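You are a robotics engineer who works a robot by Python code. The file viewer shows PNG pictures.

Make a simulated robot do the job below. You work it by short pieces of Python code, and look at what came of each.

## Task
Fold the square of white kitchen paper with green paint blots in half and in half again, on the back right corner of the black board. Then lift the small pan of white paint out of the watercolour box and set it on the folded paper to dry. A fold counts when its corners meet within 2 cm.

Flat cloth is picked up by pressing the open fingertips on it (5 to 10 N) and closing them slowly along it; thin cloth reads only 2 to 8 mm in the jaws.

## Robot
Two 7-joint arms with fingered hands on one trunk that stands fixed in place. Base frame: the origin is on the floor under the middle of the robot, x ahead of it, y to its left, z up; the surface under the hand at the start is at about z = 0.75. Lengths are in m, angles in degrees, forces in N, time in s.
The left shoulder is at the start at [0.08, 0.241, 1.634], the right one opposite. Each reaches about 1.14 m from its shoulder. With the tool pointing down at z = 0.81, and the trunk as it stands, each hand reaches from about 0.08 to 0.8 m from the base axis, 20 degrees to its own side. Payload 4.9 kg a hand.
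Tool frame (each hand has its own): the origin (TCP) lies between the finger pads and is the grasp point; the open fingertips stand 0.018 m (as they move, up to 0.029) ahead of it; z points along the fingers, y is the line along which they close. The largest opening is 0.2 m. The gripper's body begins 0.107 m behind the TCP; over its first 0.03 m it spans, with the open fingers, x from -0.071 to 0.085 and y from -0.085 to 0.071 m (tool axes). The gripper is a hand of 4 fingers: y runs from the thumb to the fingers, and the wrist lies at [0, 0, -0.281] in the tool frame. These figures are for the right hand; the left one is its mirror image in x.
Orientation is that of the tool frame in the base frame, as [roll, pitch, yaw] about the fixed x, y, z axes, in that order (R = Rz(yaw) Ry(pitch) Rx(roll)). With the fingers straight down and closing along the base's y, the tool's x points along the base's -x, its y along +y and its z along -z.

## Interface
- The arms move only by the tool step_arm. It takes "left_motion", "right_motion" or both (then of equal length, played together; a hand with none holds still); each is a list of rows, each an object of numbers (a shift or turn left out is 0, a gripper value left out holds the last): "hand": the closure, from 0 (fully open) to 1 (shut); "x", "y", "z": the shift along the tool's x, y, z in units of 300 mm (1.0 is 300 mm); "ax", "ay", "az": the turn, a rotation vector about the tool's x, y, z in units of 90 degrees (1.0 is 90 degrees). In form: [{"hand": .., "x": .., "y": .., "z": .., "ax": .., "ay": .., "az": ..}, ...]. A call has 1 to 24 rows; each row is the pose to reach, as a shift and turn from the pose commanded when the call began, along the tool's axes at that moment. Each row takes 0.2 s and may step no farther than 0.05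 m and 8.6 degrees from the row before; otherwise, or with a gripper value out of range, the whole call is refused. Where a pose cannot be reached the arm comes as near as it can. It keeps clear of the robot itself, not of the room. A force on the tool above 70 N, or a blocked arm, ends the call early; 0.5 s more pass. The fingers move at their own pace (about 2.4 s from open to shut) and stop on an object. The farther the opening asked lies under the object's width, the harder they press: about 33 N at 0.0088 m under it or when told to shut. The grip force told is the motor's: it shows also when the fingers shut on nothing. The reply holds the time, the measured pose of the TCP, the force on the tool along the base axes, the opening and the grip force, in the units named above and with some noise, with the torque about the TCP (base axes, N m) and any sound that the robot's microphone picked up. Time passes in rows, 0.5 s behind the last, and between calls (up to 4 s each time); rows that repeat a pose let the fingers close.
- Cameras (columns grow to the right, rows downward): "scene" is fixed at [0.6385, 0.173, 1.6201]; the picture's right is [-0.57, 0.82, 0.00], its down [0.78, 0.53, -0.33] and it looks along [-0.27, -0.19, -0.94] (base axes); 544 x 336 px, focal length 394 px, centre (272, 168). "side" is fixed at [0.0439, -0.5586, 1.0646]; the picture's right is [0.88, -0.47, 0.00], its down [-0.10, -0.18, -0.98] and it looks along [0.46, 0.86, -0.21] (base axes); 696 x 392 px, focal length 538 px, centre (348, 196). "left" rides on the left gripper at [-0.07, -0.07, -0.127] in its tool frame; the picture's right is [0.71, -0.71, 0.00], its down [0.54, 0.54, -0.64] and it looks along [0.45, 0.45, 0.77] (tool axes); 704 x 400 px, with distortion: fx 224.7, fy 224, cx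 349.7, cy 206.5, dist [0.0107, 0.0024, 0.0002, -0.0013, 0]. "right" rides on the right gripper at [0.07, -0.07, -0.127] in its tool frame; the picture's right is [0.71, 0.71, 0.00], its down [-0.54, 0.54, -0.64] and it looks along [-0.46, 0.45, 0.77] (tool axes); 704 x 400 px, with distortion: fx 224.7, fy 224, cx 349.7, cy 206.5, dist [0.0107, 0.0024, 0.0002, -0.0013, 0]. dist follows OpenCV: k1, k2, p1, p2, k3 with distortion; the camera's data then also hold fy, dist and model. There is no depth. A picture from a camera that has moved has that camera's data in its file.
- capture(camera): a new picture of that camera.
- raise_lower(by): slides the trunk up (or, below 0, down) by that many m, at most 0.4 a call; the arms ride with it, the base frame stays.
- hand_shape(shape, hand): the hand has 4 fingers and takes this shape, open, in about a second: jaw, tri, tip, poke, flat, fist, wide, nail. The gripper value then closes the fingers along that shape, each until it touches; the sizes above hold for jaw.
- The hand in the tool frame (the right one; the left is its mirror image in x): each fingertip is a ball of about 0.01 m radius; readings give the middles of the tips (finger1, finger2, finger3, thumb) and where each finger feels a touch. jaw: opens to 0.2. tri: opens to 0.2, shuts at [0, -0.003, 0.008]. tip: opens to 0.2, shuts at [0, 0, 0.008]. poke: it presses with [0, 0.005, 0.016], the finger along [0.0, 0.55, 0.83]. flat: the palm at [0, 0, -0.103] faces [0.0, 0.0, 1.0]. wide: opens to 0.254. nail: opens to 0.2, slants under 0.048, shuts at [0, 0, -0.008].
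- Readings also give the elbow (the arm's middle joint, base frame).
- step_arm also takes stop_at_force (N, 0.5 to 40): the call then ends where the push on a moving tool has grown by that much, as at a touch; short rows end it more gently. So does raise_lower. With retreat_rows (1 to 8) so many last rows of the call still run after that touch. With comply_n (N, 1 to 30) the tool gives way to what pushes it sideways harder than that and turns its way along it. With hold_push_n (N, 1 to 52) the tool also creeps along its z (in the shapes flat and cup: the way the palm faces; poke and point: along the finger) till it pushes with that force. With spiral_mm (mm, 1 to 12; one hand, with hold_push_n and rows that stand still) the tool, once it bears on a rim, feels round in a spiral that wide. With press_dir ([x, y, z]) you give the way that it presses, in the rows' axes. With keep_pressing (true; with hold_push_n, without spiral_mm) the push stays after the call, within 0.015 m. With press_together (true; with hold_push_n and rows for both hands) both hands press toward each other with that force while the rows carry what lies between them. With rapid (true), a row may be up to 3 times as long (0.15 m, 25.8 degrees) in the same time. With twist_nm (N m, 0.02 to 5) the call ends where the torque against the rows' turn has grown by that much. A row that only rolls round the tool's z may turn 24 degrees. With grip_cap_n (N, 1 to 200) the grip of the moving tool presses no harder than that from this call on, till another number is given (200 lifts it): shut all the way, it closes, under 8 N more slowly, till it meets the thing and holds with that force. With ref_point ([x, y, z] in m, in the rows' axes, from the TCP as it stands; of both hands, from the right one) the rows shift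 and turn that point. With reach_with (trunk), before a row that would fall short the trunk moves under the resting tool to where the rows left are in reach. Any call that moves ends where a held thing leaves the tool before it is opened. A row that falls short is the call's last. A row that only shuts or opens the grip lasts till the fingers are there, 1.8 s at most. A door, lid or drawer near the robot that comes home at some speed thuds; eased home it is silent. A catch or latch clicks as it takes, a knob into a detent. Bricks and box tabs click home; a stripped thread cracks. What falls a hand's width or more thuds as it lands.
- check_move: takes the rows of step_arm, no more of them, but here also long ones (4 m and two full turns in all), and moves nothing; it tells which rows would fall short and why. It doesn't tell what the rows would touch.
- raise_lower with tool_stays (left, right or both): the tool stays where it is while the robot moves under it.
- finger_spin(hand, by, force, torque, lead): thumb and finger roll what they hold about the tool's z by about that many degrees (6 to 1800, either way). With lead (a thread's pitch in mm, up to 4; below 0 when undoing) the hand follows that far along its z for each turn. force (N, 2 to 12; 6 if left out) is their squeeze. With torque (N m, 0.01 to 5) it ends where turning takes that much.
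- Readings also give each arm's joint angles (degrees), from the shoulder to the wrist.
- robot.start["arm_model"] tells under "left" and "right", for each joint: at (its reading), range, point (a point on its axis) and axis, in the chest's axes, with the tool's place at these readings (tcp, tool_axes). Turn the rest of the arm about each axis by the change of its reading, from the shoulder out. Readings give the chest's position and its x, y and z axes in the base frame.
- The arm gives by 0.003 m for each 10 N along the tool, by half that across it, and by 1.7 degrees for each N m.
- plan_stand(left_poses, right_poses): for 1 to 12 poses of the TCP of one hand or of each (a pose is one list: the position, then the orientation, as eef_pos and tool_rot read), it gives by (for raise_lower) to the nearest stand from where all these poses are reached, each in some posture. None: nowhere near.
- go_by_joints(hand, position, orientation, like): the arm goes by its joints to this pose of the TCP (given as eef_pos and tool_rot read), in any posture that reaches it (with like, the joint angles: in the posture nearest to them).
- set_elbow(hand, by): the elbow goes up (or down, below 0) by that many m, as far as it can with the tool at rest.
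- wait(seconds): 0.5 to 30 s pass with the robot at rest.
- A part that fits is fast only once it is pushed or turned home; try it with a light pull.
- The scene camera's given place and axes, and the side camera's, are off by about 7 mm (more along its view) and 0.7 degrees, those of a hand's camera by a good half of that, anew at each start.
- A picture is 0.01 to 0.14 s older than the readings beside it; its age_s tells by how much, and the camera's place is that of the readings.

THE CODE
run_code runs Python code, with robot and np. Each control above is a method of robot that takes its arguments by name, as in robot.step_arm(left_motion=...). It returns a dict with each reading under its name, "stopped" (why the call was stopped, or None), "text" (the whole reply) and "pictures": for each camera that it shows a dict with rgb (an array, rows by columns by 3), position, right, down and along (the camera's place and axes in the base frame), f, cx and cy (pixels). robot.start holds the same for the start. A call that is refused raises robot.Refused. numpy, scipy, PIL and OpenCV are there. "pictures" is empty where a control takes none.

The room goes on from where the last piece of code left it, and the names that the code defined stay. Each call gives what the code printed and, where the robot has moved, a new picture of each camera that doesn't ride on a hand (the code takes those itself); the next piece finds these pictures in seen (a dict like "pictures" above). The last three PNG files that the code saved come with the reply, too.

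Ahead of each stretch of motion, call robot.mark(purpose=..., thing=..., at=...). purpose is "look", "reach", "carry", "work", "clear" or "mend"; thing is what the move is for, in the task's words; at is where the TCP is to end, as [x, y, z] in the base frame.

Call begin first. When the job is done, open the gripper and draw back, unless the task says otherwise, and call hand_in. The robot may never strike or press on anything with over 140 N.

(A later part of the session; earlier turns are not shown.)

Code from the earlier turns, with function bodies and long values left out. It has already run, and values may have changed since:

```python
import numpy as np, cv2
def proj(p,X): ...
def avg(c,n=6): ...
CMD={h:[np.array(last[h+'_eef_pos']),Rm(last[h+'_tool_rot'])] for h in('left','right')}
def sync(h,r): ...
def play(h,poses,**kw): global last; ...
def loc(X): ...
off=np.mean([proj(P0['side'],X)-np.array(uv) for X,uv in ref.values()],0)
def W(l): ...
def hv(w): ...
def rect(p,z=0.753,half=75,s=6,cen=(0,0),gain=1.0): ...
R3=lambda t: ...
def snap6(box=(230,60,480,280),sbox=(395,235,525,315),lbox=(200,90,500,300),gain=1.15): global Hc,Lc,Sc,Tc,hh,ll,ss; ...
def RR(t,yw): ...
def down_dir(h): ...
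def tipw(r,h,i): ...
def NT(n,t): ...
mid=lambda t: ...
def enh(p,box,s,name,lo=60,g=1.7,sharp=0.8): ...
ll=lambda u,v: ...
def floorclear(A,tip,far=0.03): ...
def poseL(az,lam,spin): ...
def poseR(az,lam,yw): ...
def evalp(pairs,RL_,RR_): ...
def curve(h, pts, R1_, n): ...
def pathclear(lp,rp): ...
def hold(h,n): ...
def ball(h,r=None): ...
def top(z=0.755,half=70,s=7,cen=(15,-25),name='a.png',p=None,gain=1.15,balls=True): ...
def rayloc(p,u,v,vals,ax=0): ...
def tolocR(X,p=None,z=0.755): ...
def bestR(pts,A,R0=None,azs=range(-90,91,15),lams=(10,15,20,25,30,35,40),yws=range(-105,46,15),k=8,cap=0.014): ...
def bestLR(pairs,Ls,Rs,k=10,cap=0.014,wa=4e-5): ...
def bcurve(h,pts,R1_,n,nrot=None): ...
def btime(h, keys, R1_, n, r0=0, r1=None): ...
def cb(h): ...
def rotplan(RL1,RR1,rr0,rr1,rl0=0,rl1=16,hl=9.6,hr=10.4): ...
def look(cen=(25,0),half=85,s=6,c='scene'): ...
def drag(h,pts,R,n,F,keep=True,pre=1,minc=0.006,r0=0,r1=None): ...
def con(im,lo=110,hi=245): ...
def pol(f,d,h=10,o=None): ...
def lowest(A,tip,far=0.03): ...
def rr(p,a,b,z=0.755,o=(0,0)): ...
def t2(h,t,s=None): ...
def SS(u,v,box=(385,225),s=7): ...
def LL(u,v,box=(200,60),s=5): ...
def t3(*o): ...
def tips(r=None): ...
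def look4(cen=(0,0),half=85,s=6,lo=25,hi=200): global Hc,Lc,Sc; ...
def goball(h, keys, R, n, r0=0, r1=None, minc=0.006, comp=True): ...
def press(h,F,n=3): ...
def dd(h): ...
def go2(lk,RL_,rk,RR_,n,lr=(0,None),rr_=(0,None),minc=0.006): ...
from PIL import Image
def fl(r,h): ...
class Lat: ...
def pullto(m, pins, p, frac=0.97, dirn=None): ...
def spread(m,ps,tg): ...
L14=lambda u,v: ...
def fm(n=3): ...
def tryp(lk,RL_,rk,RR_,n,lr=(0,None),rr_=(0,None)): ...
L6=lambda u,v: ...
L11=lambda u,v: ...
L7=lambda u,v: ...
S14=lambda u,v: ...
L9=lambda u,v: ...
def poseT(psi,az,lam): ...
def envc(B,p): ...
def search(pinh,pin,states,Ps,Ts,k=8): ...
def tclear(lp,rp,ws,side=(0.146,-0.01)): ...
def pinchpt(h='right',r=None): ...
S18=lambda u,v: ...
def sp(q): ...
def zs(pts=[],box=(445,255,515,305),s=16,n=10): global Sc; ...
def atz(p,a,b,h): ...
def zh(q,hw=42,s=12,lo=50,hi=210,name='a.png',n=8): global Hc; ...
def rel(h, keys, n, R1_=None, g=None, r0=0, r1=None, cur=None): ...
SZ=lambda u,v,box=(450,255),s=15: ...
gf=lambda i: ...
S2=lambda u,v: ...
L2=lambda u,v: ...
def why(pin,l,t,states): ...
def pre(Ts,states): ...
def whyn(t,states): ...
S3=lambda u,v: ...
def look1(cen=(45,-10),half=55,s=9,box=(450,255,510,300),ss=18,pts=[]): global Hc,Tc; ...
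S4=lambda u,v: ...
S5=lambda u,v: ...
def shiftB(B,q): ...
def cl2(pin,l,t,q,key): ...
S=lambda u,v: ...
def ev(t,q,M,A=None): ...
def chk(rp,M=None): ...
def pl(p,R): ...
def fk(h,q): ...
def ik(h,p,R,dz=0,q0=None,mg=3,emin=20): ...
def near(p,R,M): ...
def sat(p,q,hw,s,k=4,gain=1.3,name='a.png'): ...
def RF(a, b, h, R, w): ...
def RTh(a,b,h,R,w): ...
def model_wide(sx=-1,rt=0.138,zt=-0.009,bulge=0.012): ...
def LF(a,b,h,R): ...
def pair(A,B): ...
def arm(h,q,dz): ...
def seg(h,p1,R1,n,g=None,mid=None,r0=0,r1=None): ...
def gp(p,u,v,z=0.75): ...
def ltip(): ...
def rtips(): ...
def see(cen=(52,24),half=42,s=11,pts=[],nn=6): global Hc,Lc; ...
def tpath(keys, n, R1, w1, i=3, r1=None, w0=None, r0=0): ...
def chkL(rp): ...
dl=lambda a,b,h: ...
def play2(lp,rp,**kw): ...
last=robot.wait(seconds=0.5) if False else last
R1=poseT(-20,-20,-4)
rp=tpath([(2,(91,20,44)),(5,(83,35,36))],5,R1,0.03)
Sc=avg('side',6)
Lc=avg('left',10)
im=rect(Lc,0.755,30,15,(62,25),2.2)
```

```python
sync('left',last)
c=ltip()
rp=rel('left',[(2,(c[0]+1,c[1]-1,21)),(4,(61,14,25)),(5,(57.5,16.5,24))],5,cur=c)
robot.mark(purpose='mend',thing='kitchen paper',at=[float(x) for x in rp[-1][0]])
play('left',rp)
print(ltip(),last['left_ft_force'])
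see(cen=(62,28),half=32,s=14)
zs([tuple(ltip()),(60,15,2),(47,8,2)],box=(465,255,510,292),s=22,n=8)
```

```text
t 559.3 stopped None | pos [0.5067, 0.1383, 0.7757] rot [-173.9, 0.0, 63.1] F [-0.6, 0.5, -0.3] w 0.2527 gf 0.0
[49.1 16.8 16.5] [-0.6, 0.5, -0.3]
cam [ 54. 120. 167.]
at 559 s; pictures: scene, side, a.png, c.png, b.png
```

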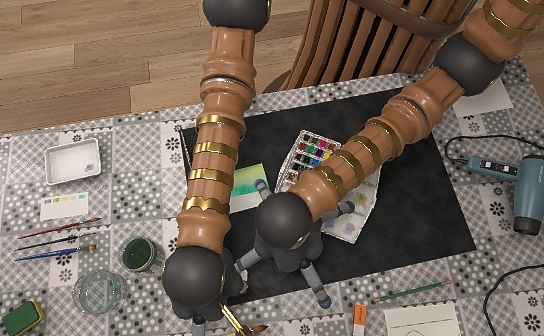

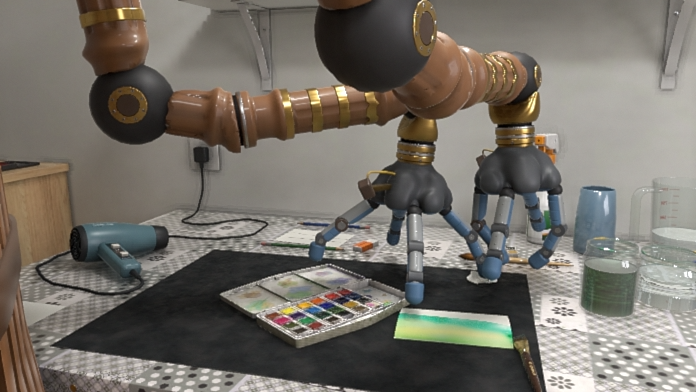

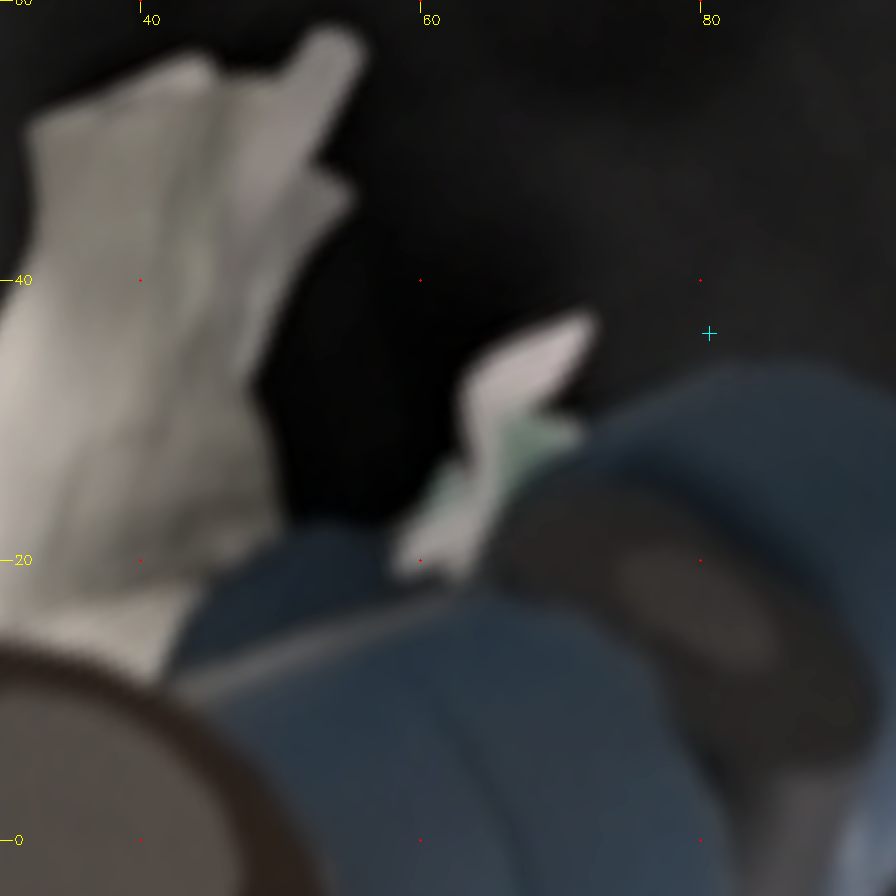

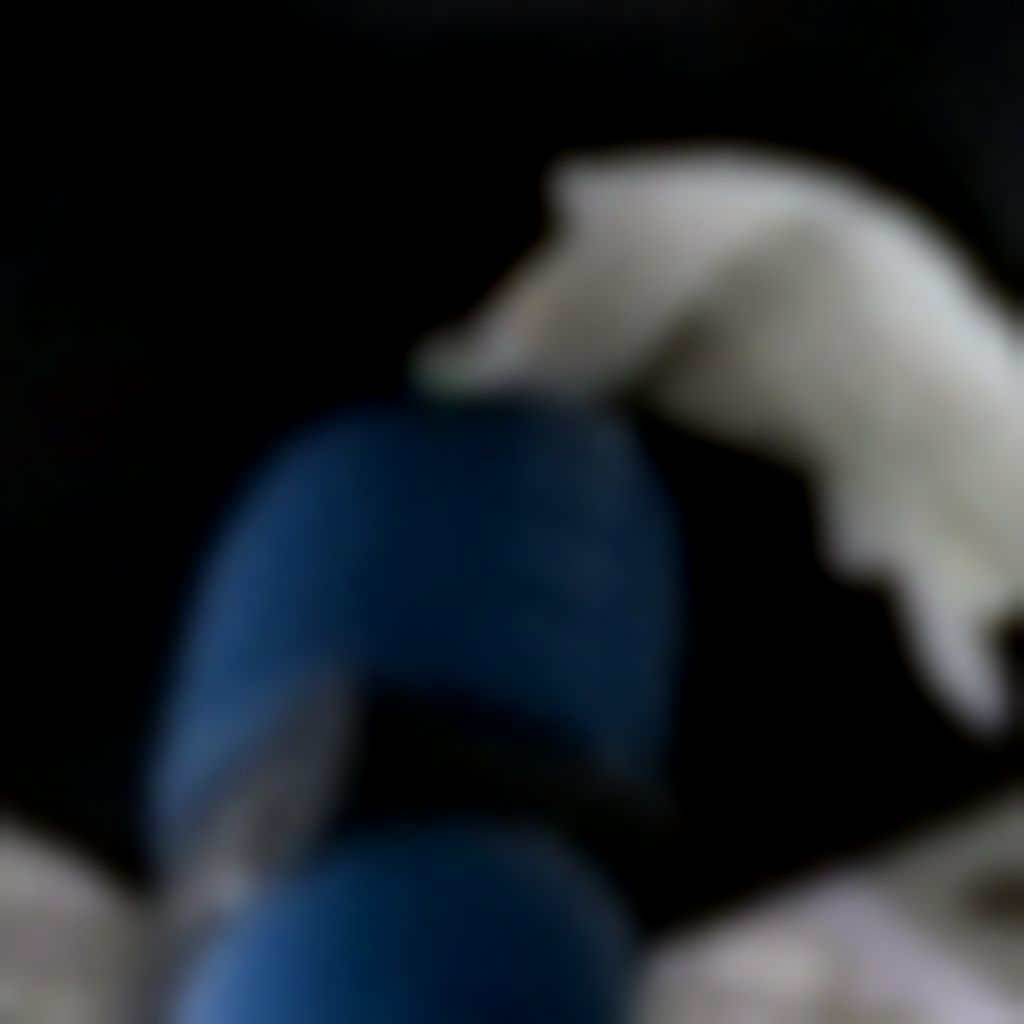

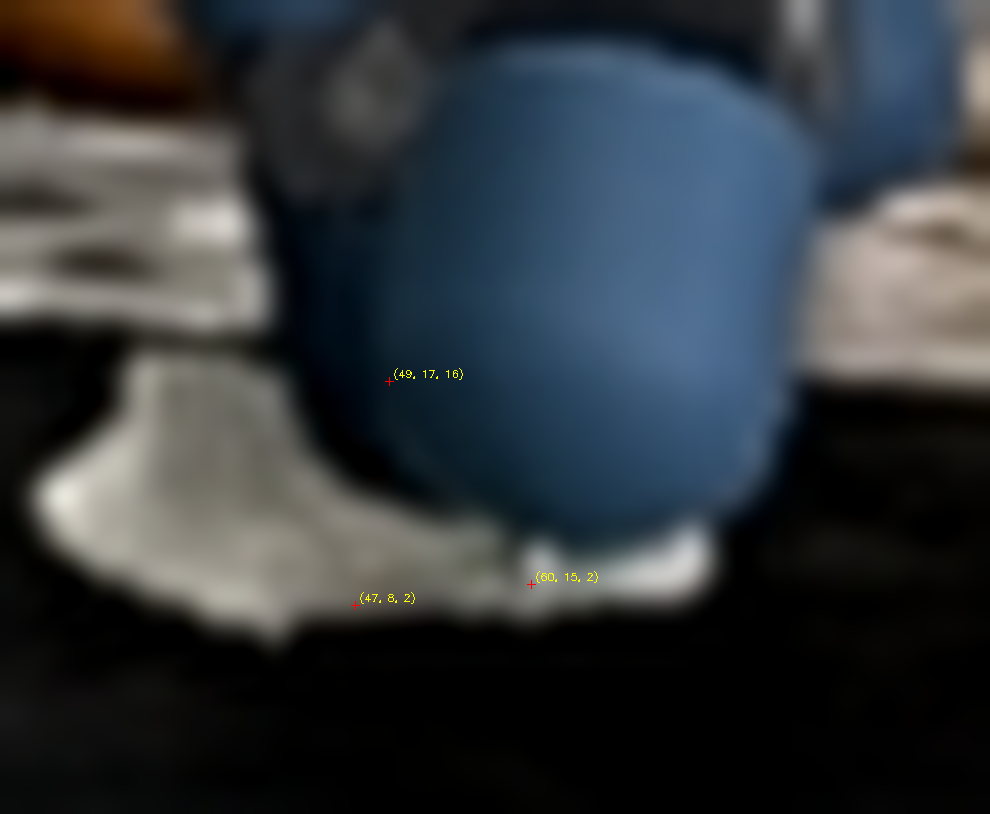

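```python
p0,R0=CMD['left']
rp=[(p0+dl(a,0,h),R0,None) for a,h in [(1.0,-3),(1.5,-6),(0,-9),(-2,-12),(-4.5,-15),(-7,-18),(-7,-18)]]
robot.mark(purpose='work',thing='kitchen paper',at=[float(x) for x in rp[-1][0]])
play('left',rp)
print(ltip(),last['left_ft_force'],[np.round(loc(tipw(last,'left',i))) for i in range(4)])
see(cen=(62,28),half=32,s=14)
zs([tuple(ltip()),(60,15,2),(47,8,2)],box=(465,255,510,292),s=22,n=8)
```

```text
t 561.3 stopped None | pos [0.5064, 0.14, 0.7604] rot [-176.0, -0.1, 62.9] F [2.9, -1.0, 7.9] w 0.2536 gf 0.0
[53.2 17.4  8.9] [2.9, -1.0, 7.9] [array([ -55., -147.,   17.]), array([53., 17.,  9.]), array([-113.,  122.,   18.]), array([-217.,  -41.,   30.])]
cam [ 55. 120. 167.]
at 561 s; pictures: scene, side, a.png, c.png, b.png
```

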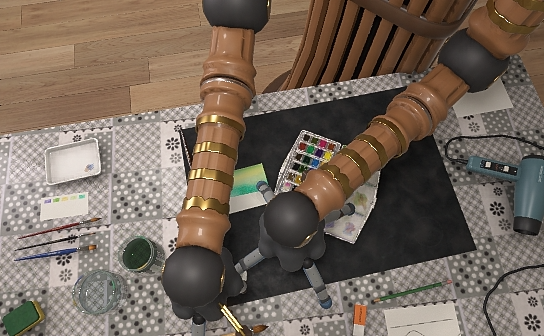

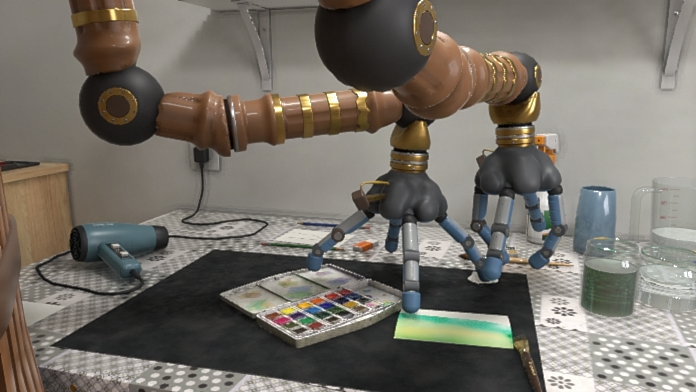

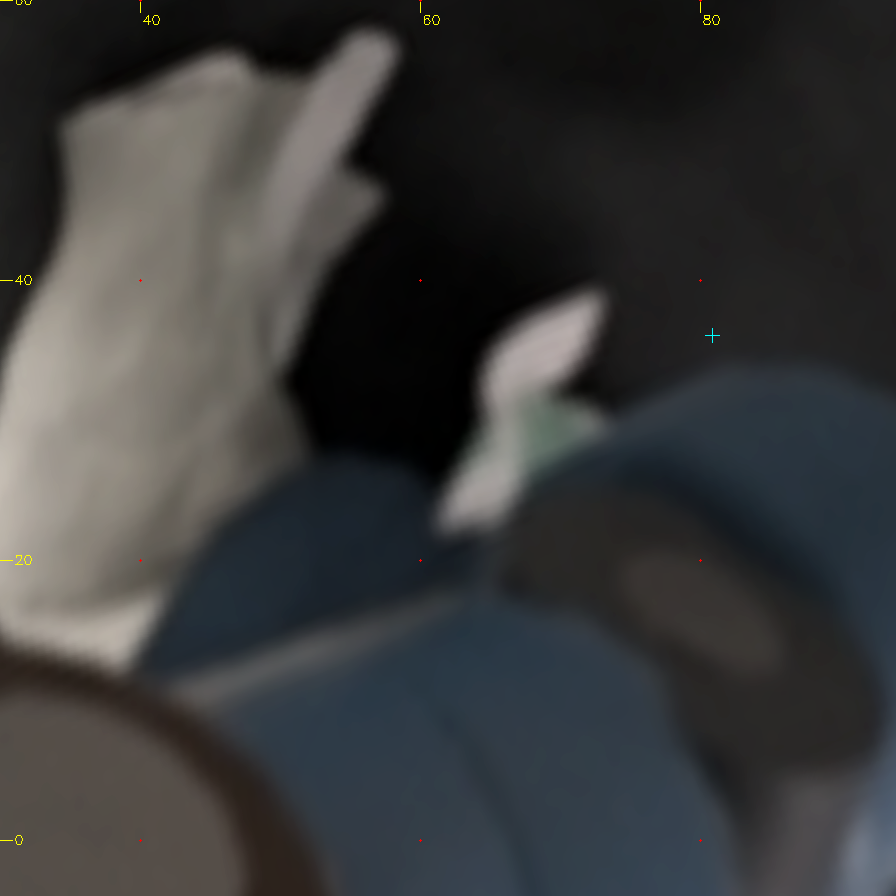

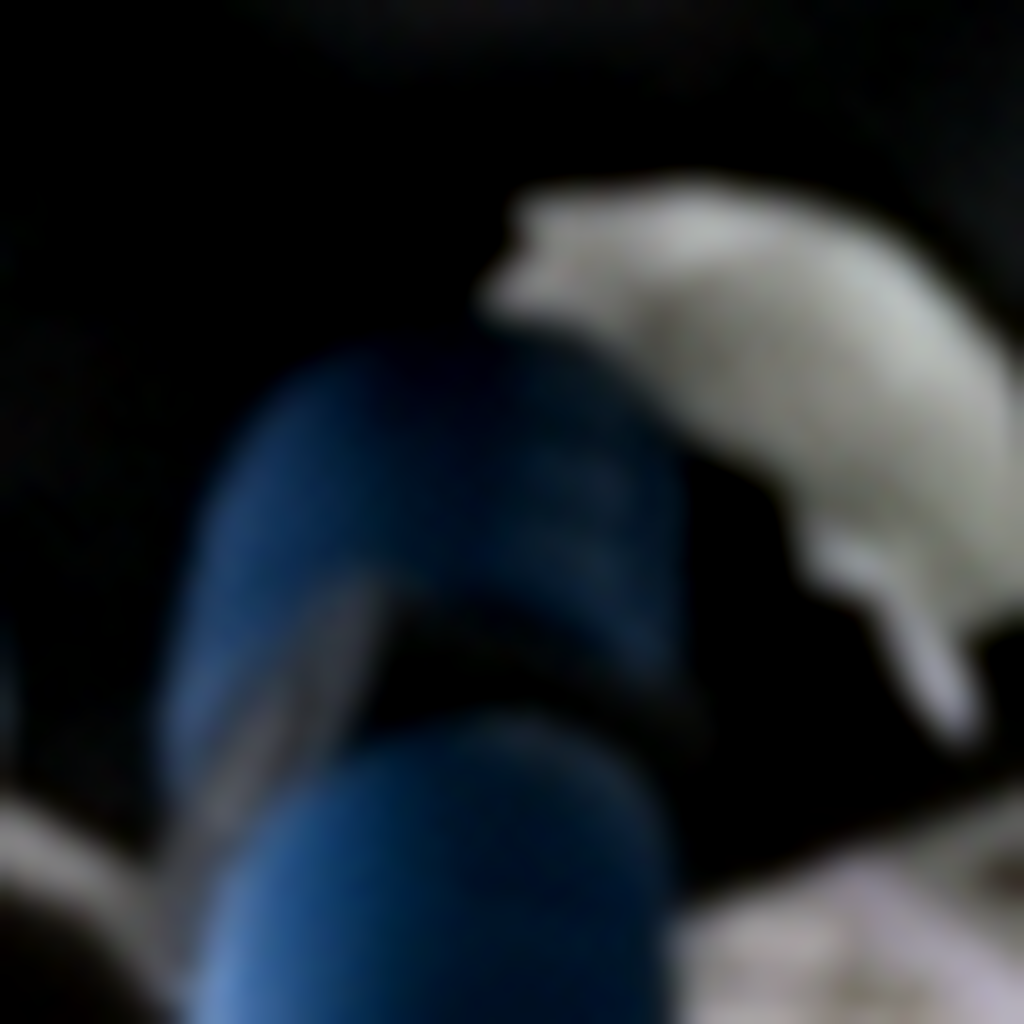

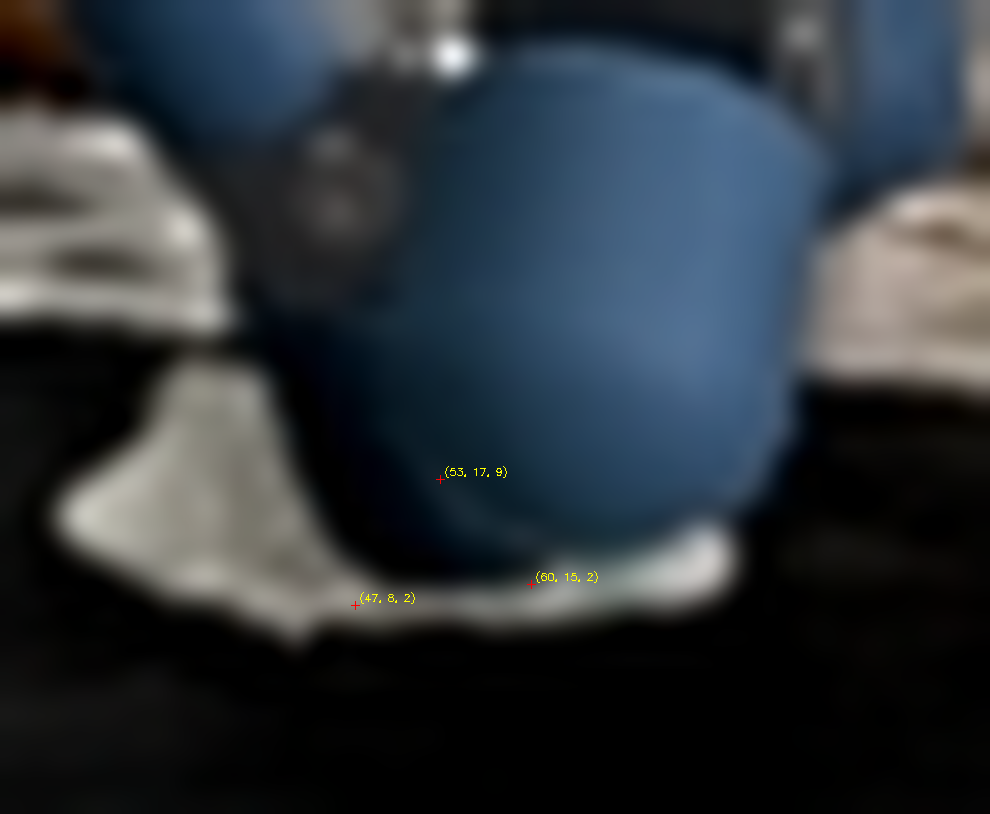

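```python
R1=CMD['right'][1]
for tgt in [(73,36,20),(72,36,12),(71,35,12),(69,43,12),(67,51,12)]:
    q=tpath([(5,tgt)],5,R1,0.03)[-1:]
    print('   ',tgt,chkL(q))
print(rtips())
```

```text
    (73, 36, 20) [(6, 49)]
    (72, 36, 12) [(4, 50)]
    (71, 35, 12) [(3, 50)]
    (69, 43, 12) [(9, 57)]
    (67, 51, 12) [(16, 65)]
(array([80.9, 36. , 35.6]), array([127.2,  18.7,  40.6]))
at 561 s; pictures: none, as the robot has not moved
```

```python
rp=tpath([(2,(75.5,37,24)),(4,(72.3,36.2,14))],4,R1,0.03)
robot.mark(purpose='work',thing='kitchen paper',at=[float(x) for x in rp[-1][0]])
play('right',rp)
play('right',hold('right',4),hold_push_n=7,press_dir=down_dir('right'))
print(rtips(),ltip(),last['left_ft_force'])
see(cen=(62,34),half=32,s=14)
```

```text
t 562.6 stopped None | pos [0.6703, 0.0544, 0.7772] rot [175.0, 0.0, 30.5] F [0.4, -0.7, 0.1] w 0.0291 gf 0.0
t 563.9 stopped None | pos [0.6713, 0.0565, 0.7714] rot [175.3, -0.2, 30.6] F [-1.0, 1.0, 6.5] w 0.0296 gf 0.0
(array([73.8, 35. , 10.5]), array([119. ,  19.2,  13.6])) [50.3 17.1  9.3] [1.3, -1.4, 8.5]
cam [ 47. 118. 140.]
at 564 s; pictures: scene, side, a.png, c.png, b.png
```

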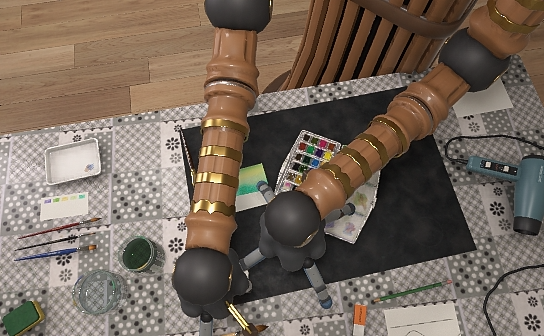

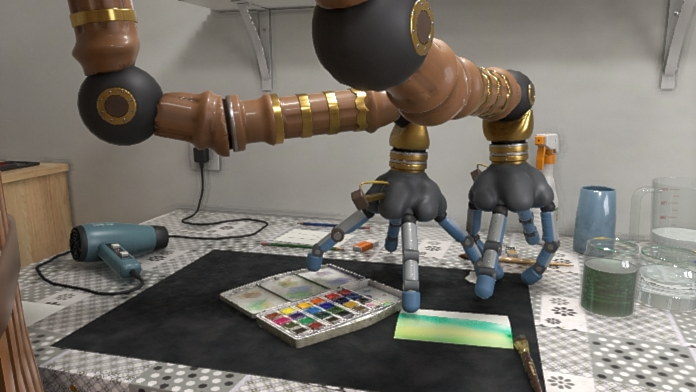

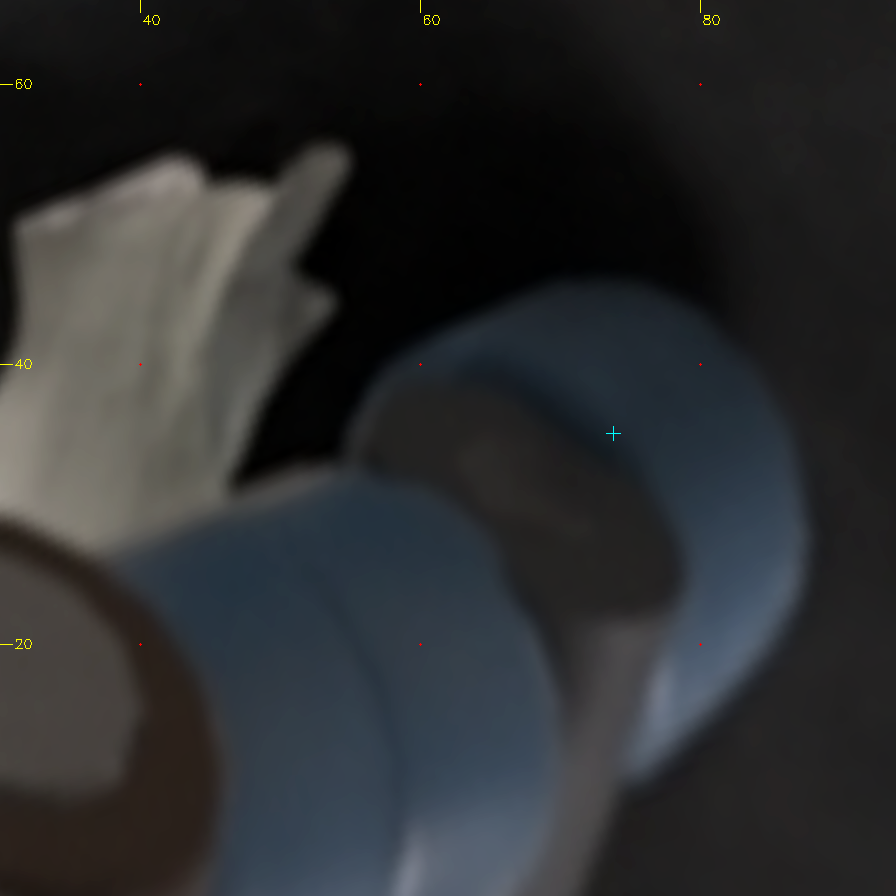

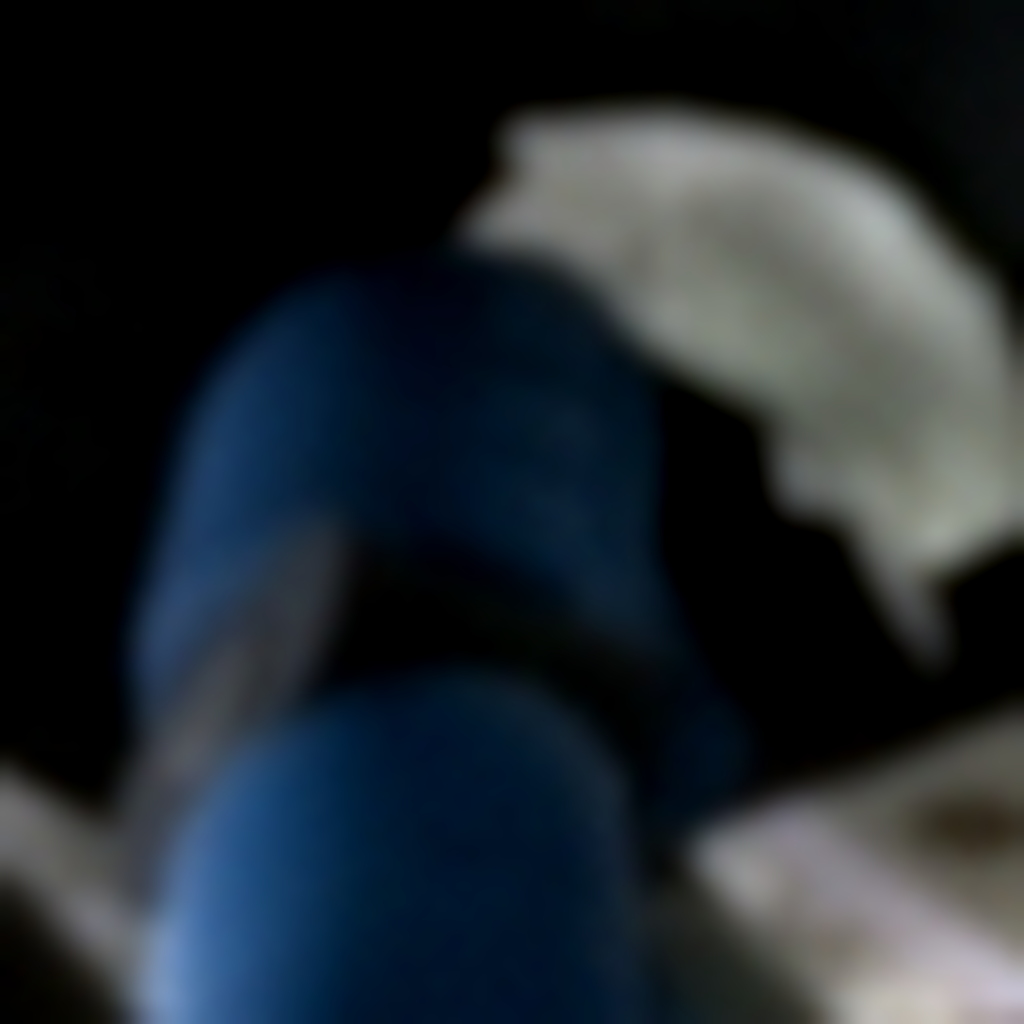

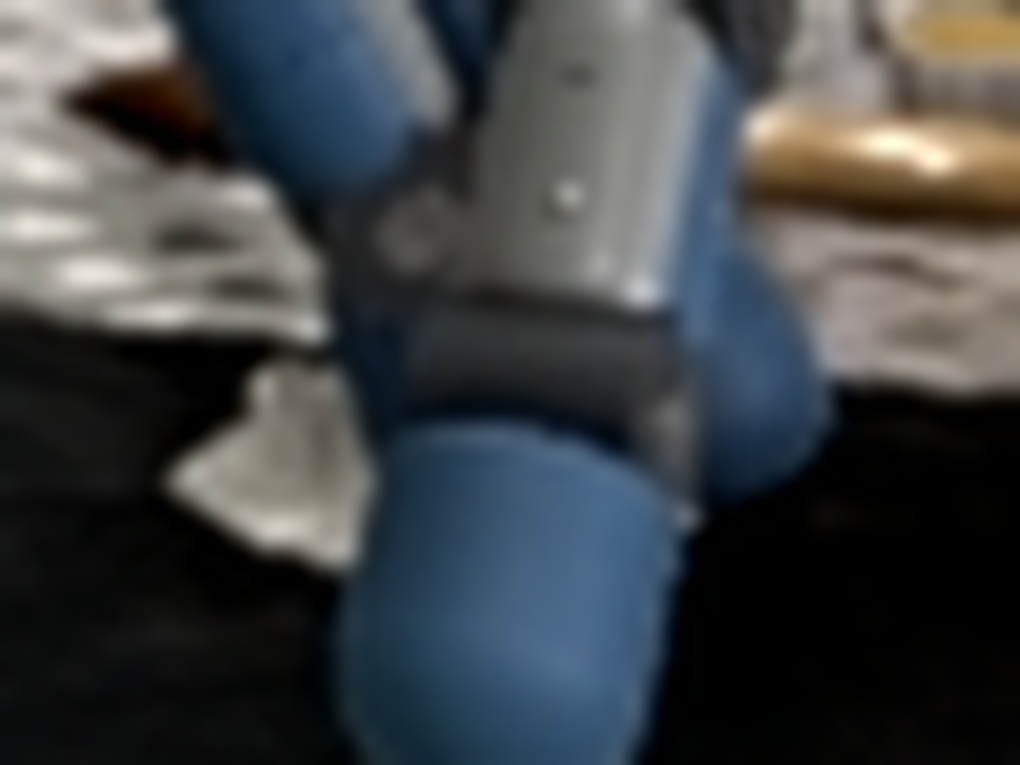

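```python
sync('right',last)
rp=tpath([(1,(74,35,17)),(3,(76,33,34))],3,R1,0.03)
robot.mark(purpose='mend',thing='kitchen paper',at=[float(x) for x in rp[-1][0]])
play('right',rp)
print(rtips(),ltip(),last['left_ft_force'])
see(cen=(58,34),half=32,s=14)
```

```text
t 564.9 stopped None | pos [0.6701, 0.0518, 0.7926] rot [176.0, -0.2, 30.6] F [0.0, -0.9, 0.1] w 0.0296 gf 0.0
(array([74.7, 31.5, 31. ]), array([121. ,  14.9,  34.5])) [48.8 18.7  9.3] [-1.4, 0.3, 8.6]
cam [ 50. 115. 162.]
at 565 s; pictures: scene, side, a.png, c.png, b.png
```

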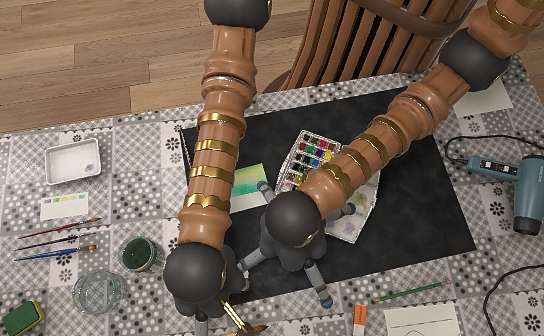

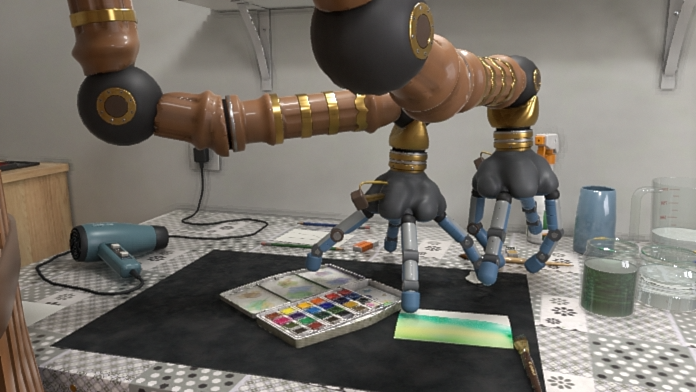

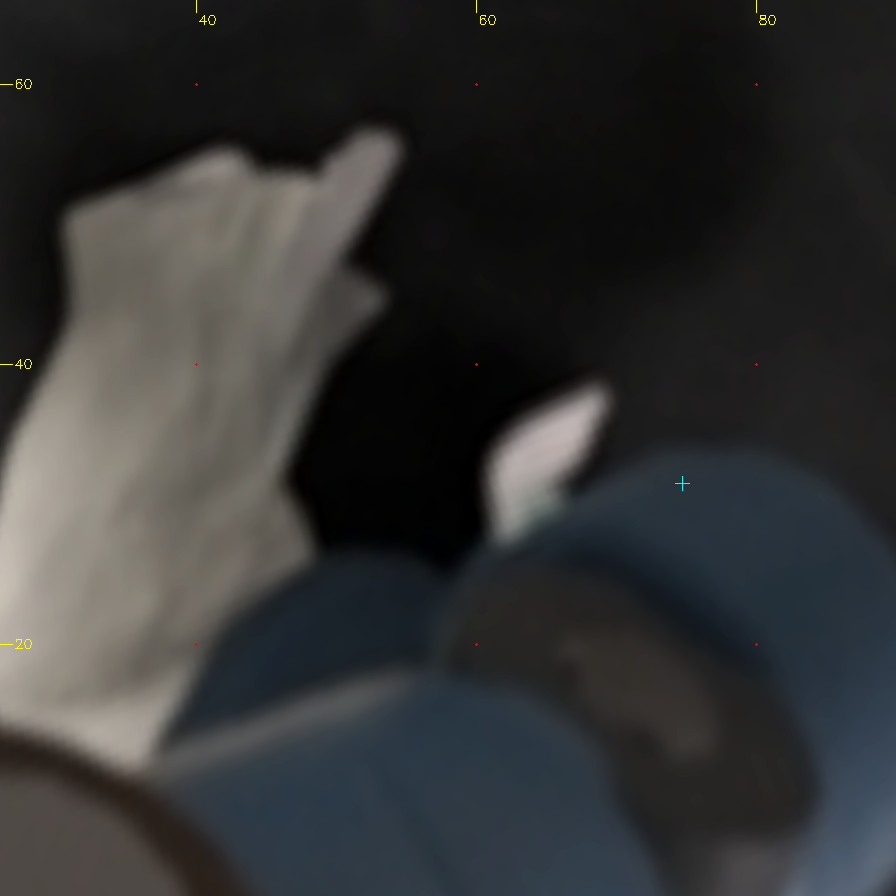

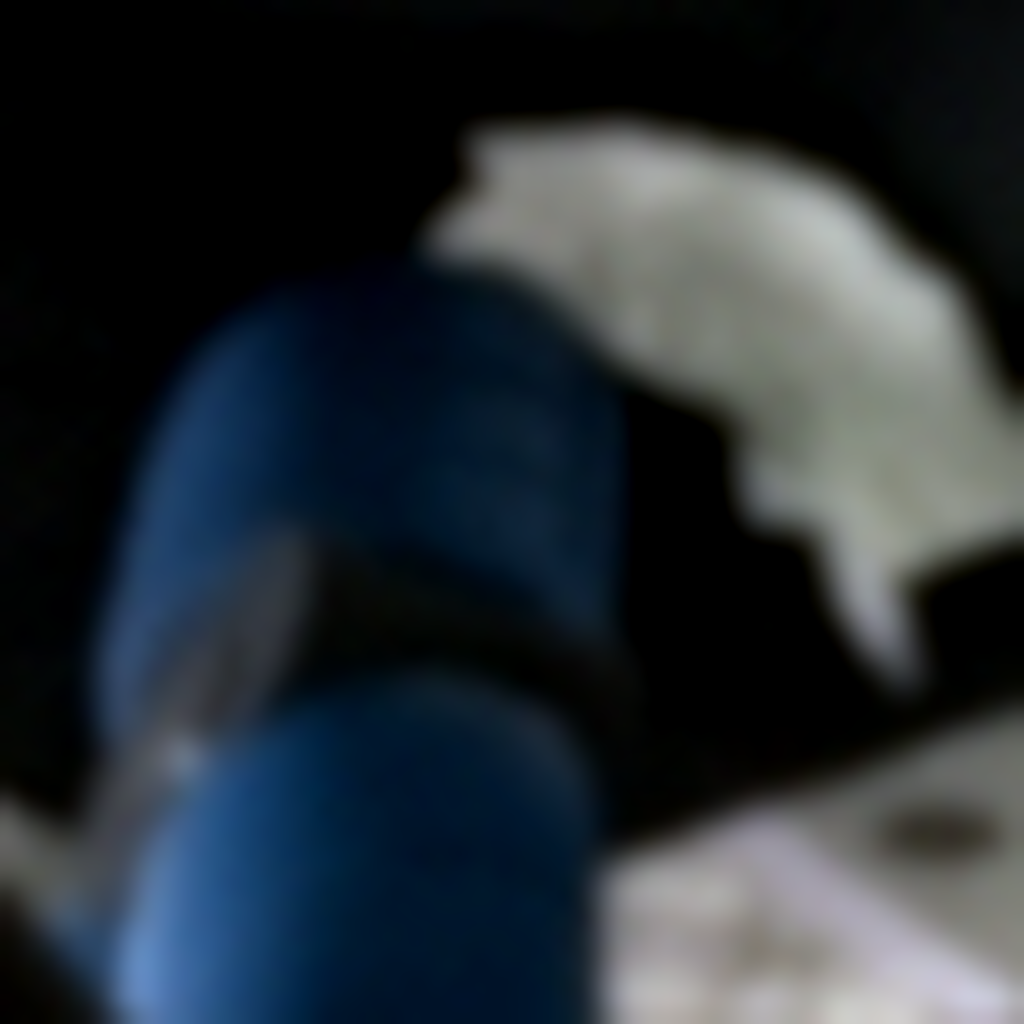

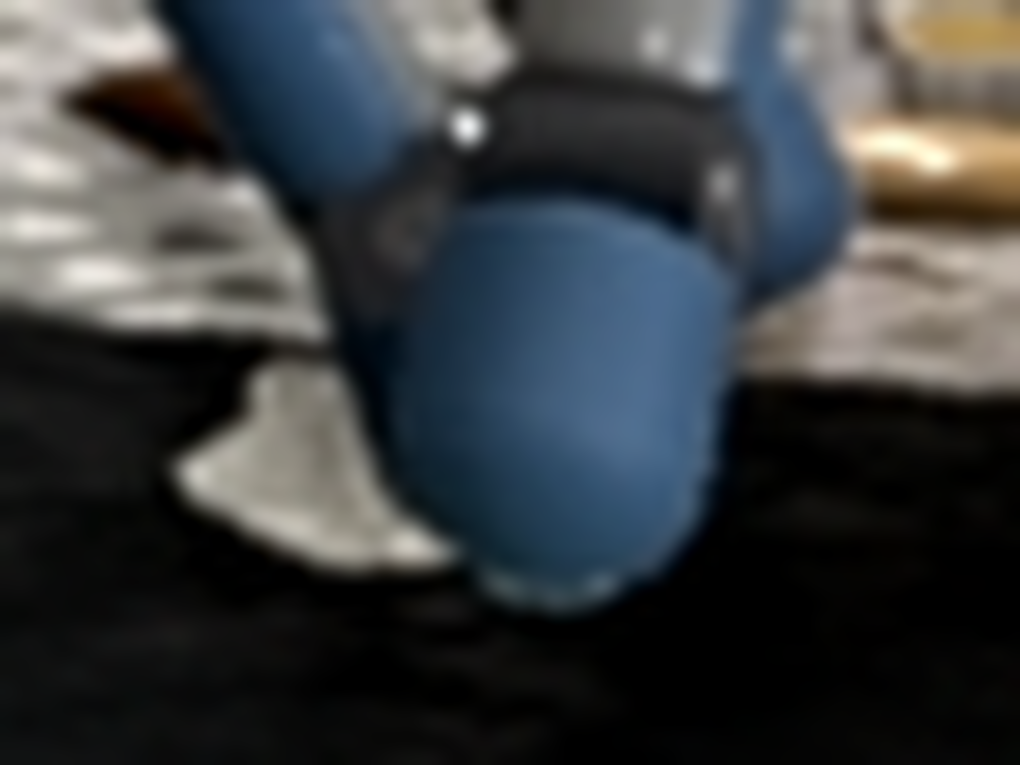

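```python
rp=tpath([(2,(69.5,35.5,22)),(4,(67.3,35.0,14.5))],4,R1,0.03)
print(chkL(rp))
robot.mark(purpose='work',thing='kitchen paper',at=[float(x) for x in rp[-1][0]])
play('right',rp)
print(rtips())
play('right',hold('right',4),hold_push_n=7,press_dir=down_dir('right'))
print(rtips(),ltip(),last['left_ft_force'])
see(cen=(58,34),half=32,s=14)
```

```text
[(9, 51), (7, 54), (6, 54), (5, 55)]
t 566.2 stopped None | pos [0.6677, 0.0592, 0.7767] rot [175.9, -0.2, 30.6] F [-0.2, 0.7, 0.6] w 0.0296 gf 0.0
(array([68.2, 35.7, 15.1]), array([114.5,  19.1,  18.6]))
t 567.1 stopped None | pos [0.6677, 0.0611, 0.7713] rot [176.2, -0.1, 30.7] F [-2.3, 0.2, 5.5] w 0.0299 gf 0.1
(array([68. , 37.2, 10.3]), array([113.2,  20.6,  13.1])) [49.5 18.7  9. ] [-0.8, 0.5, 7.9]
cam [ 43. 120. 142.]
at 567 s; pictures: scene, side, a.png, c.png, b.png
```

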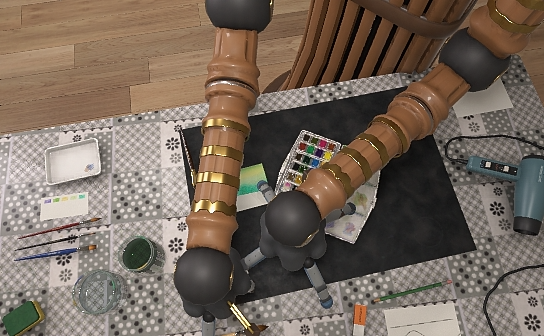

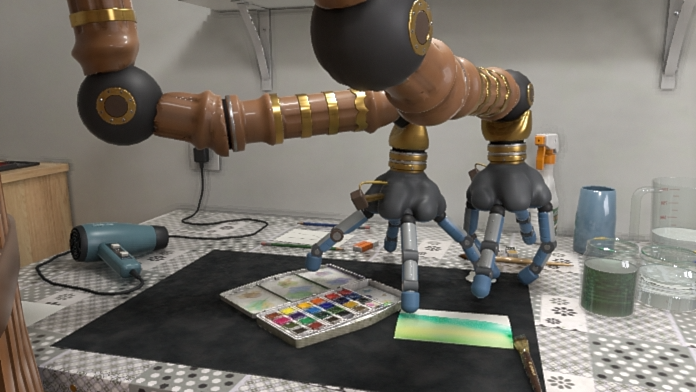

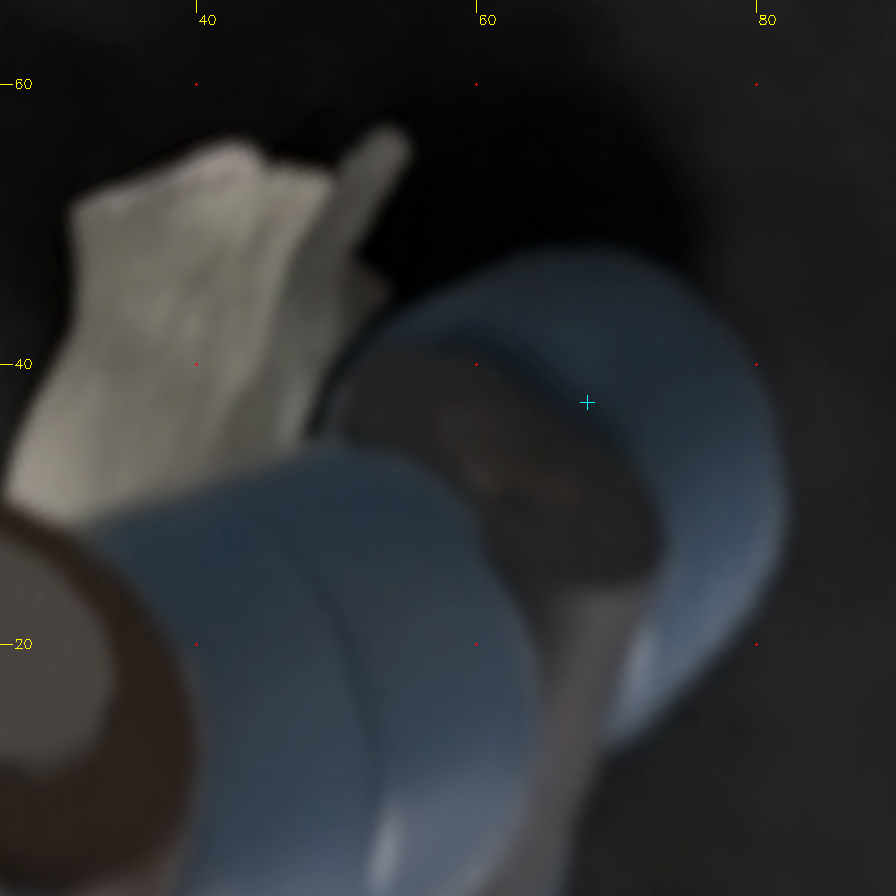

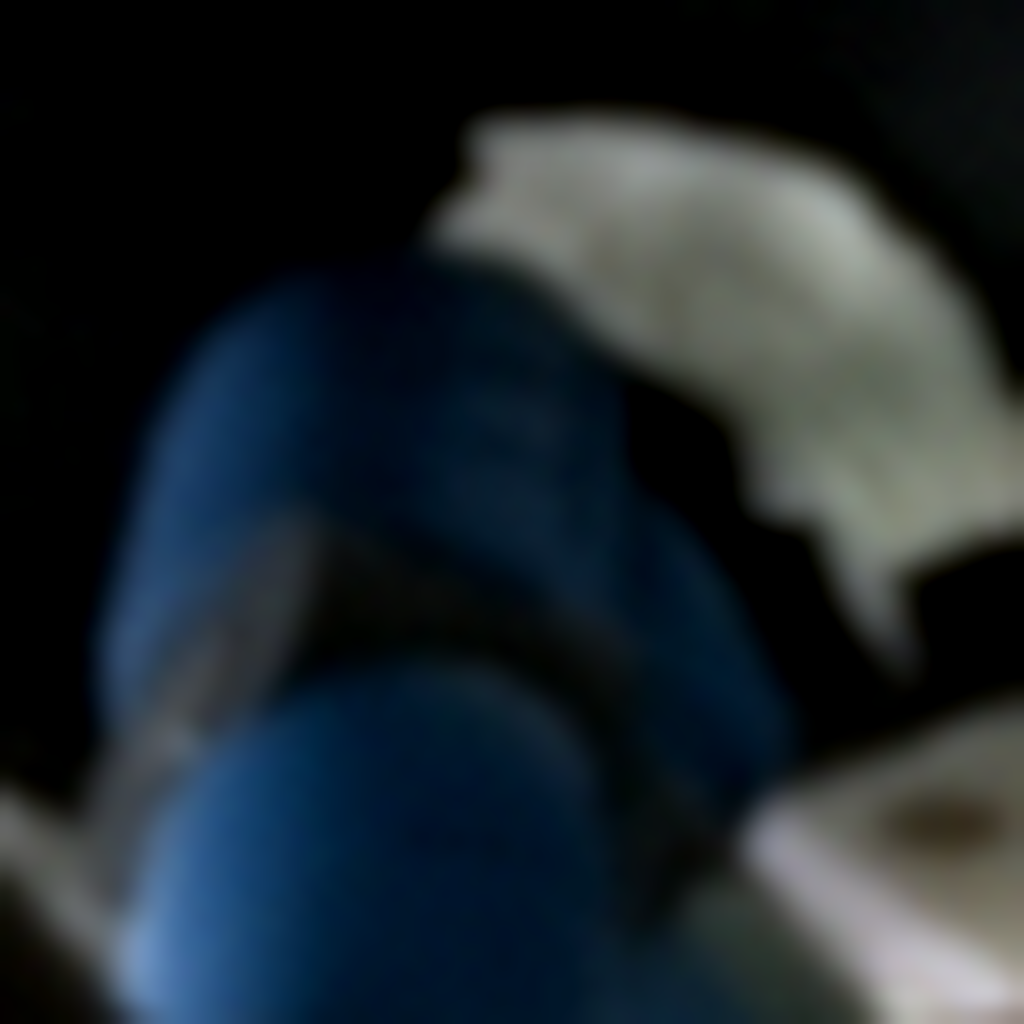

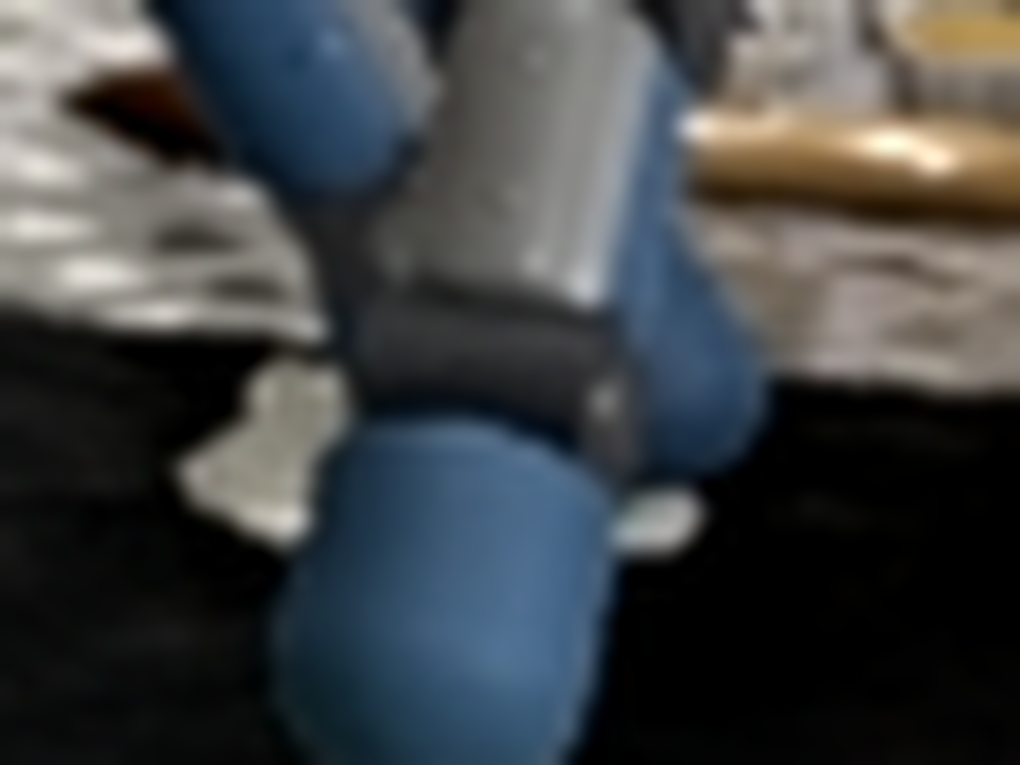

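```python
p0,R0=CMD['right']
rp=[(p0+dl(-4*t**1.5,15*t,0),R0,None) for t in np.linspace(1/8,1,8)]+[(p0+dl(-4,15,0),R0,None)]
robot.mark(purpose='work',thing='kitchen paper',at=[float(x) for x in rp[-1][0]])
play('right',rp,hold_push_n=7,press_dir=down_dir('right'))
print(rtips(),ltip(),last['left_ft_force'])
see(cen=(58,34),half=32,s=14)
```

```text
t 569.3 stopped None | pos [0.6755, 0.0738, 0.7728] rot [176.2, 0.0, 30.7] F [-0.8, -4.1, 7.5] w 0.0301 gf 0.0
(array([65.5, 51.5, 11.3]), array([111.2,  35.3,  14.6])) [47.8 18.4  9.1] [1.1, 0.5, 8.4]
cam [ 41. 134. 141.]
at 569 s; pictures: scene, side, a.png, c.png, b.png
```

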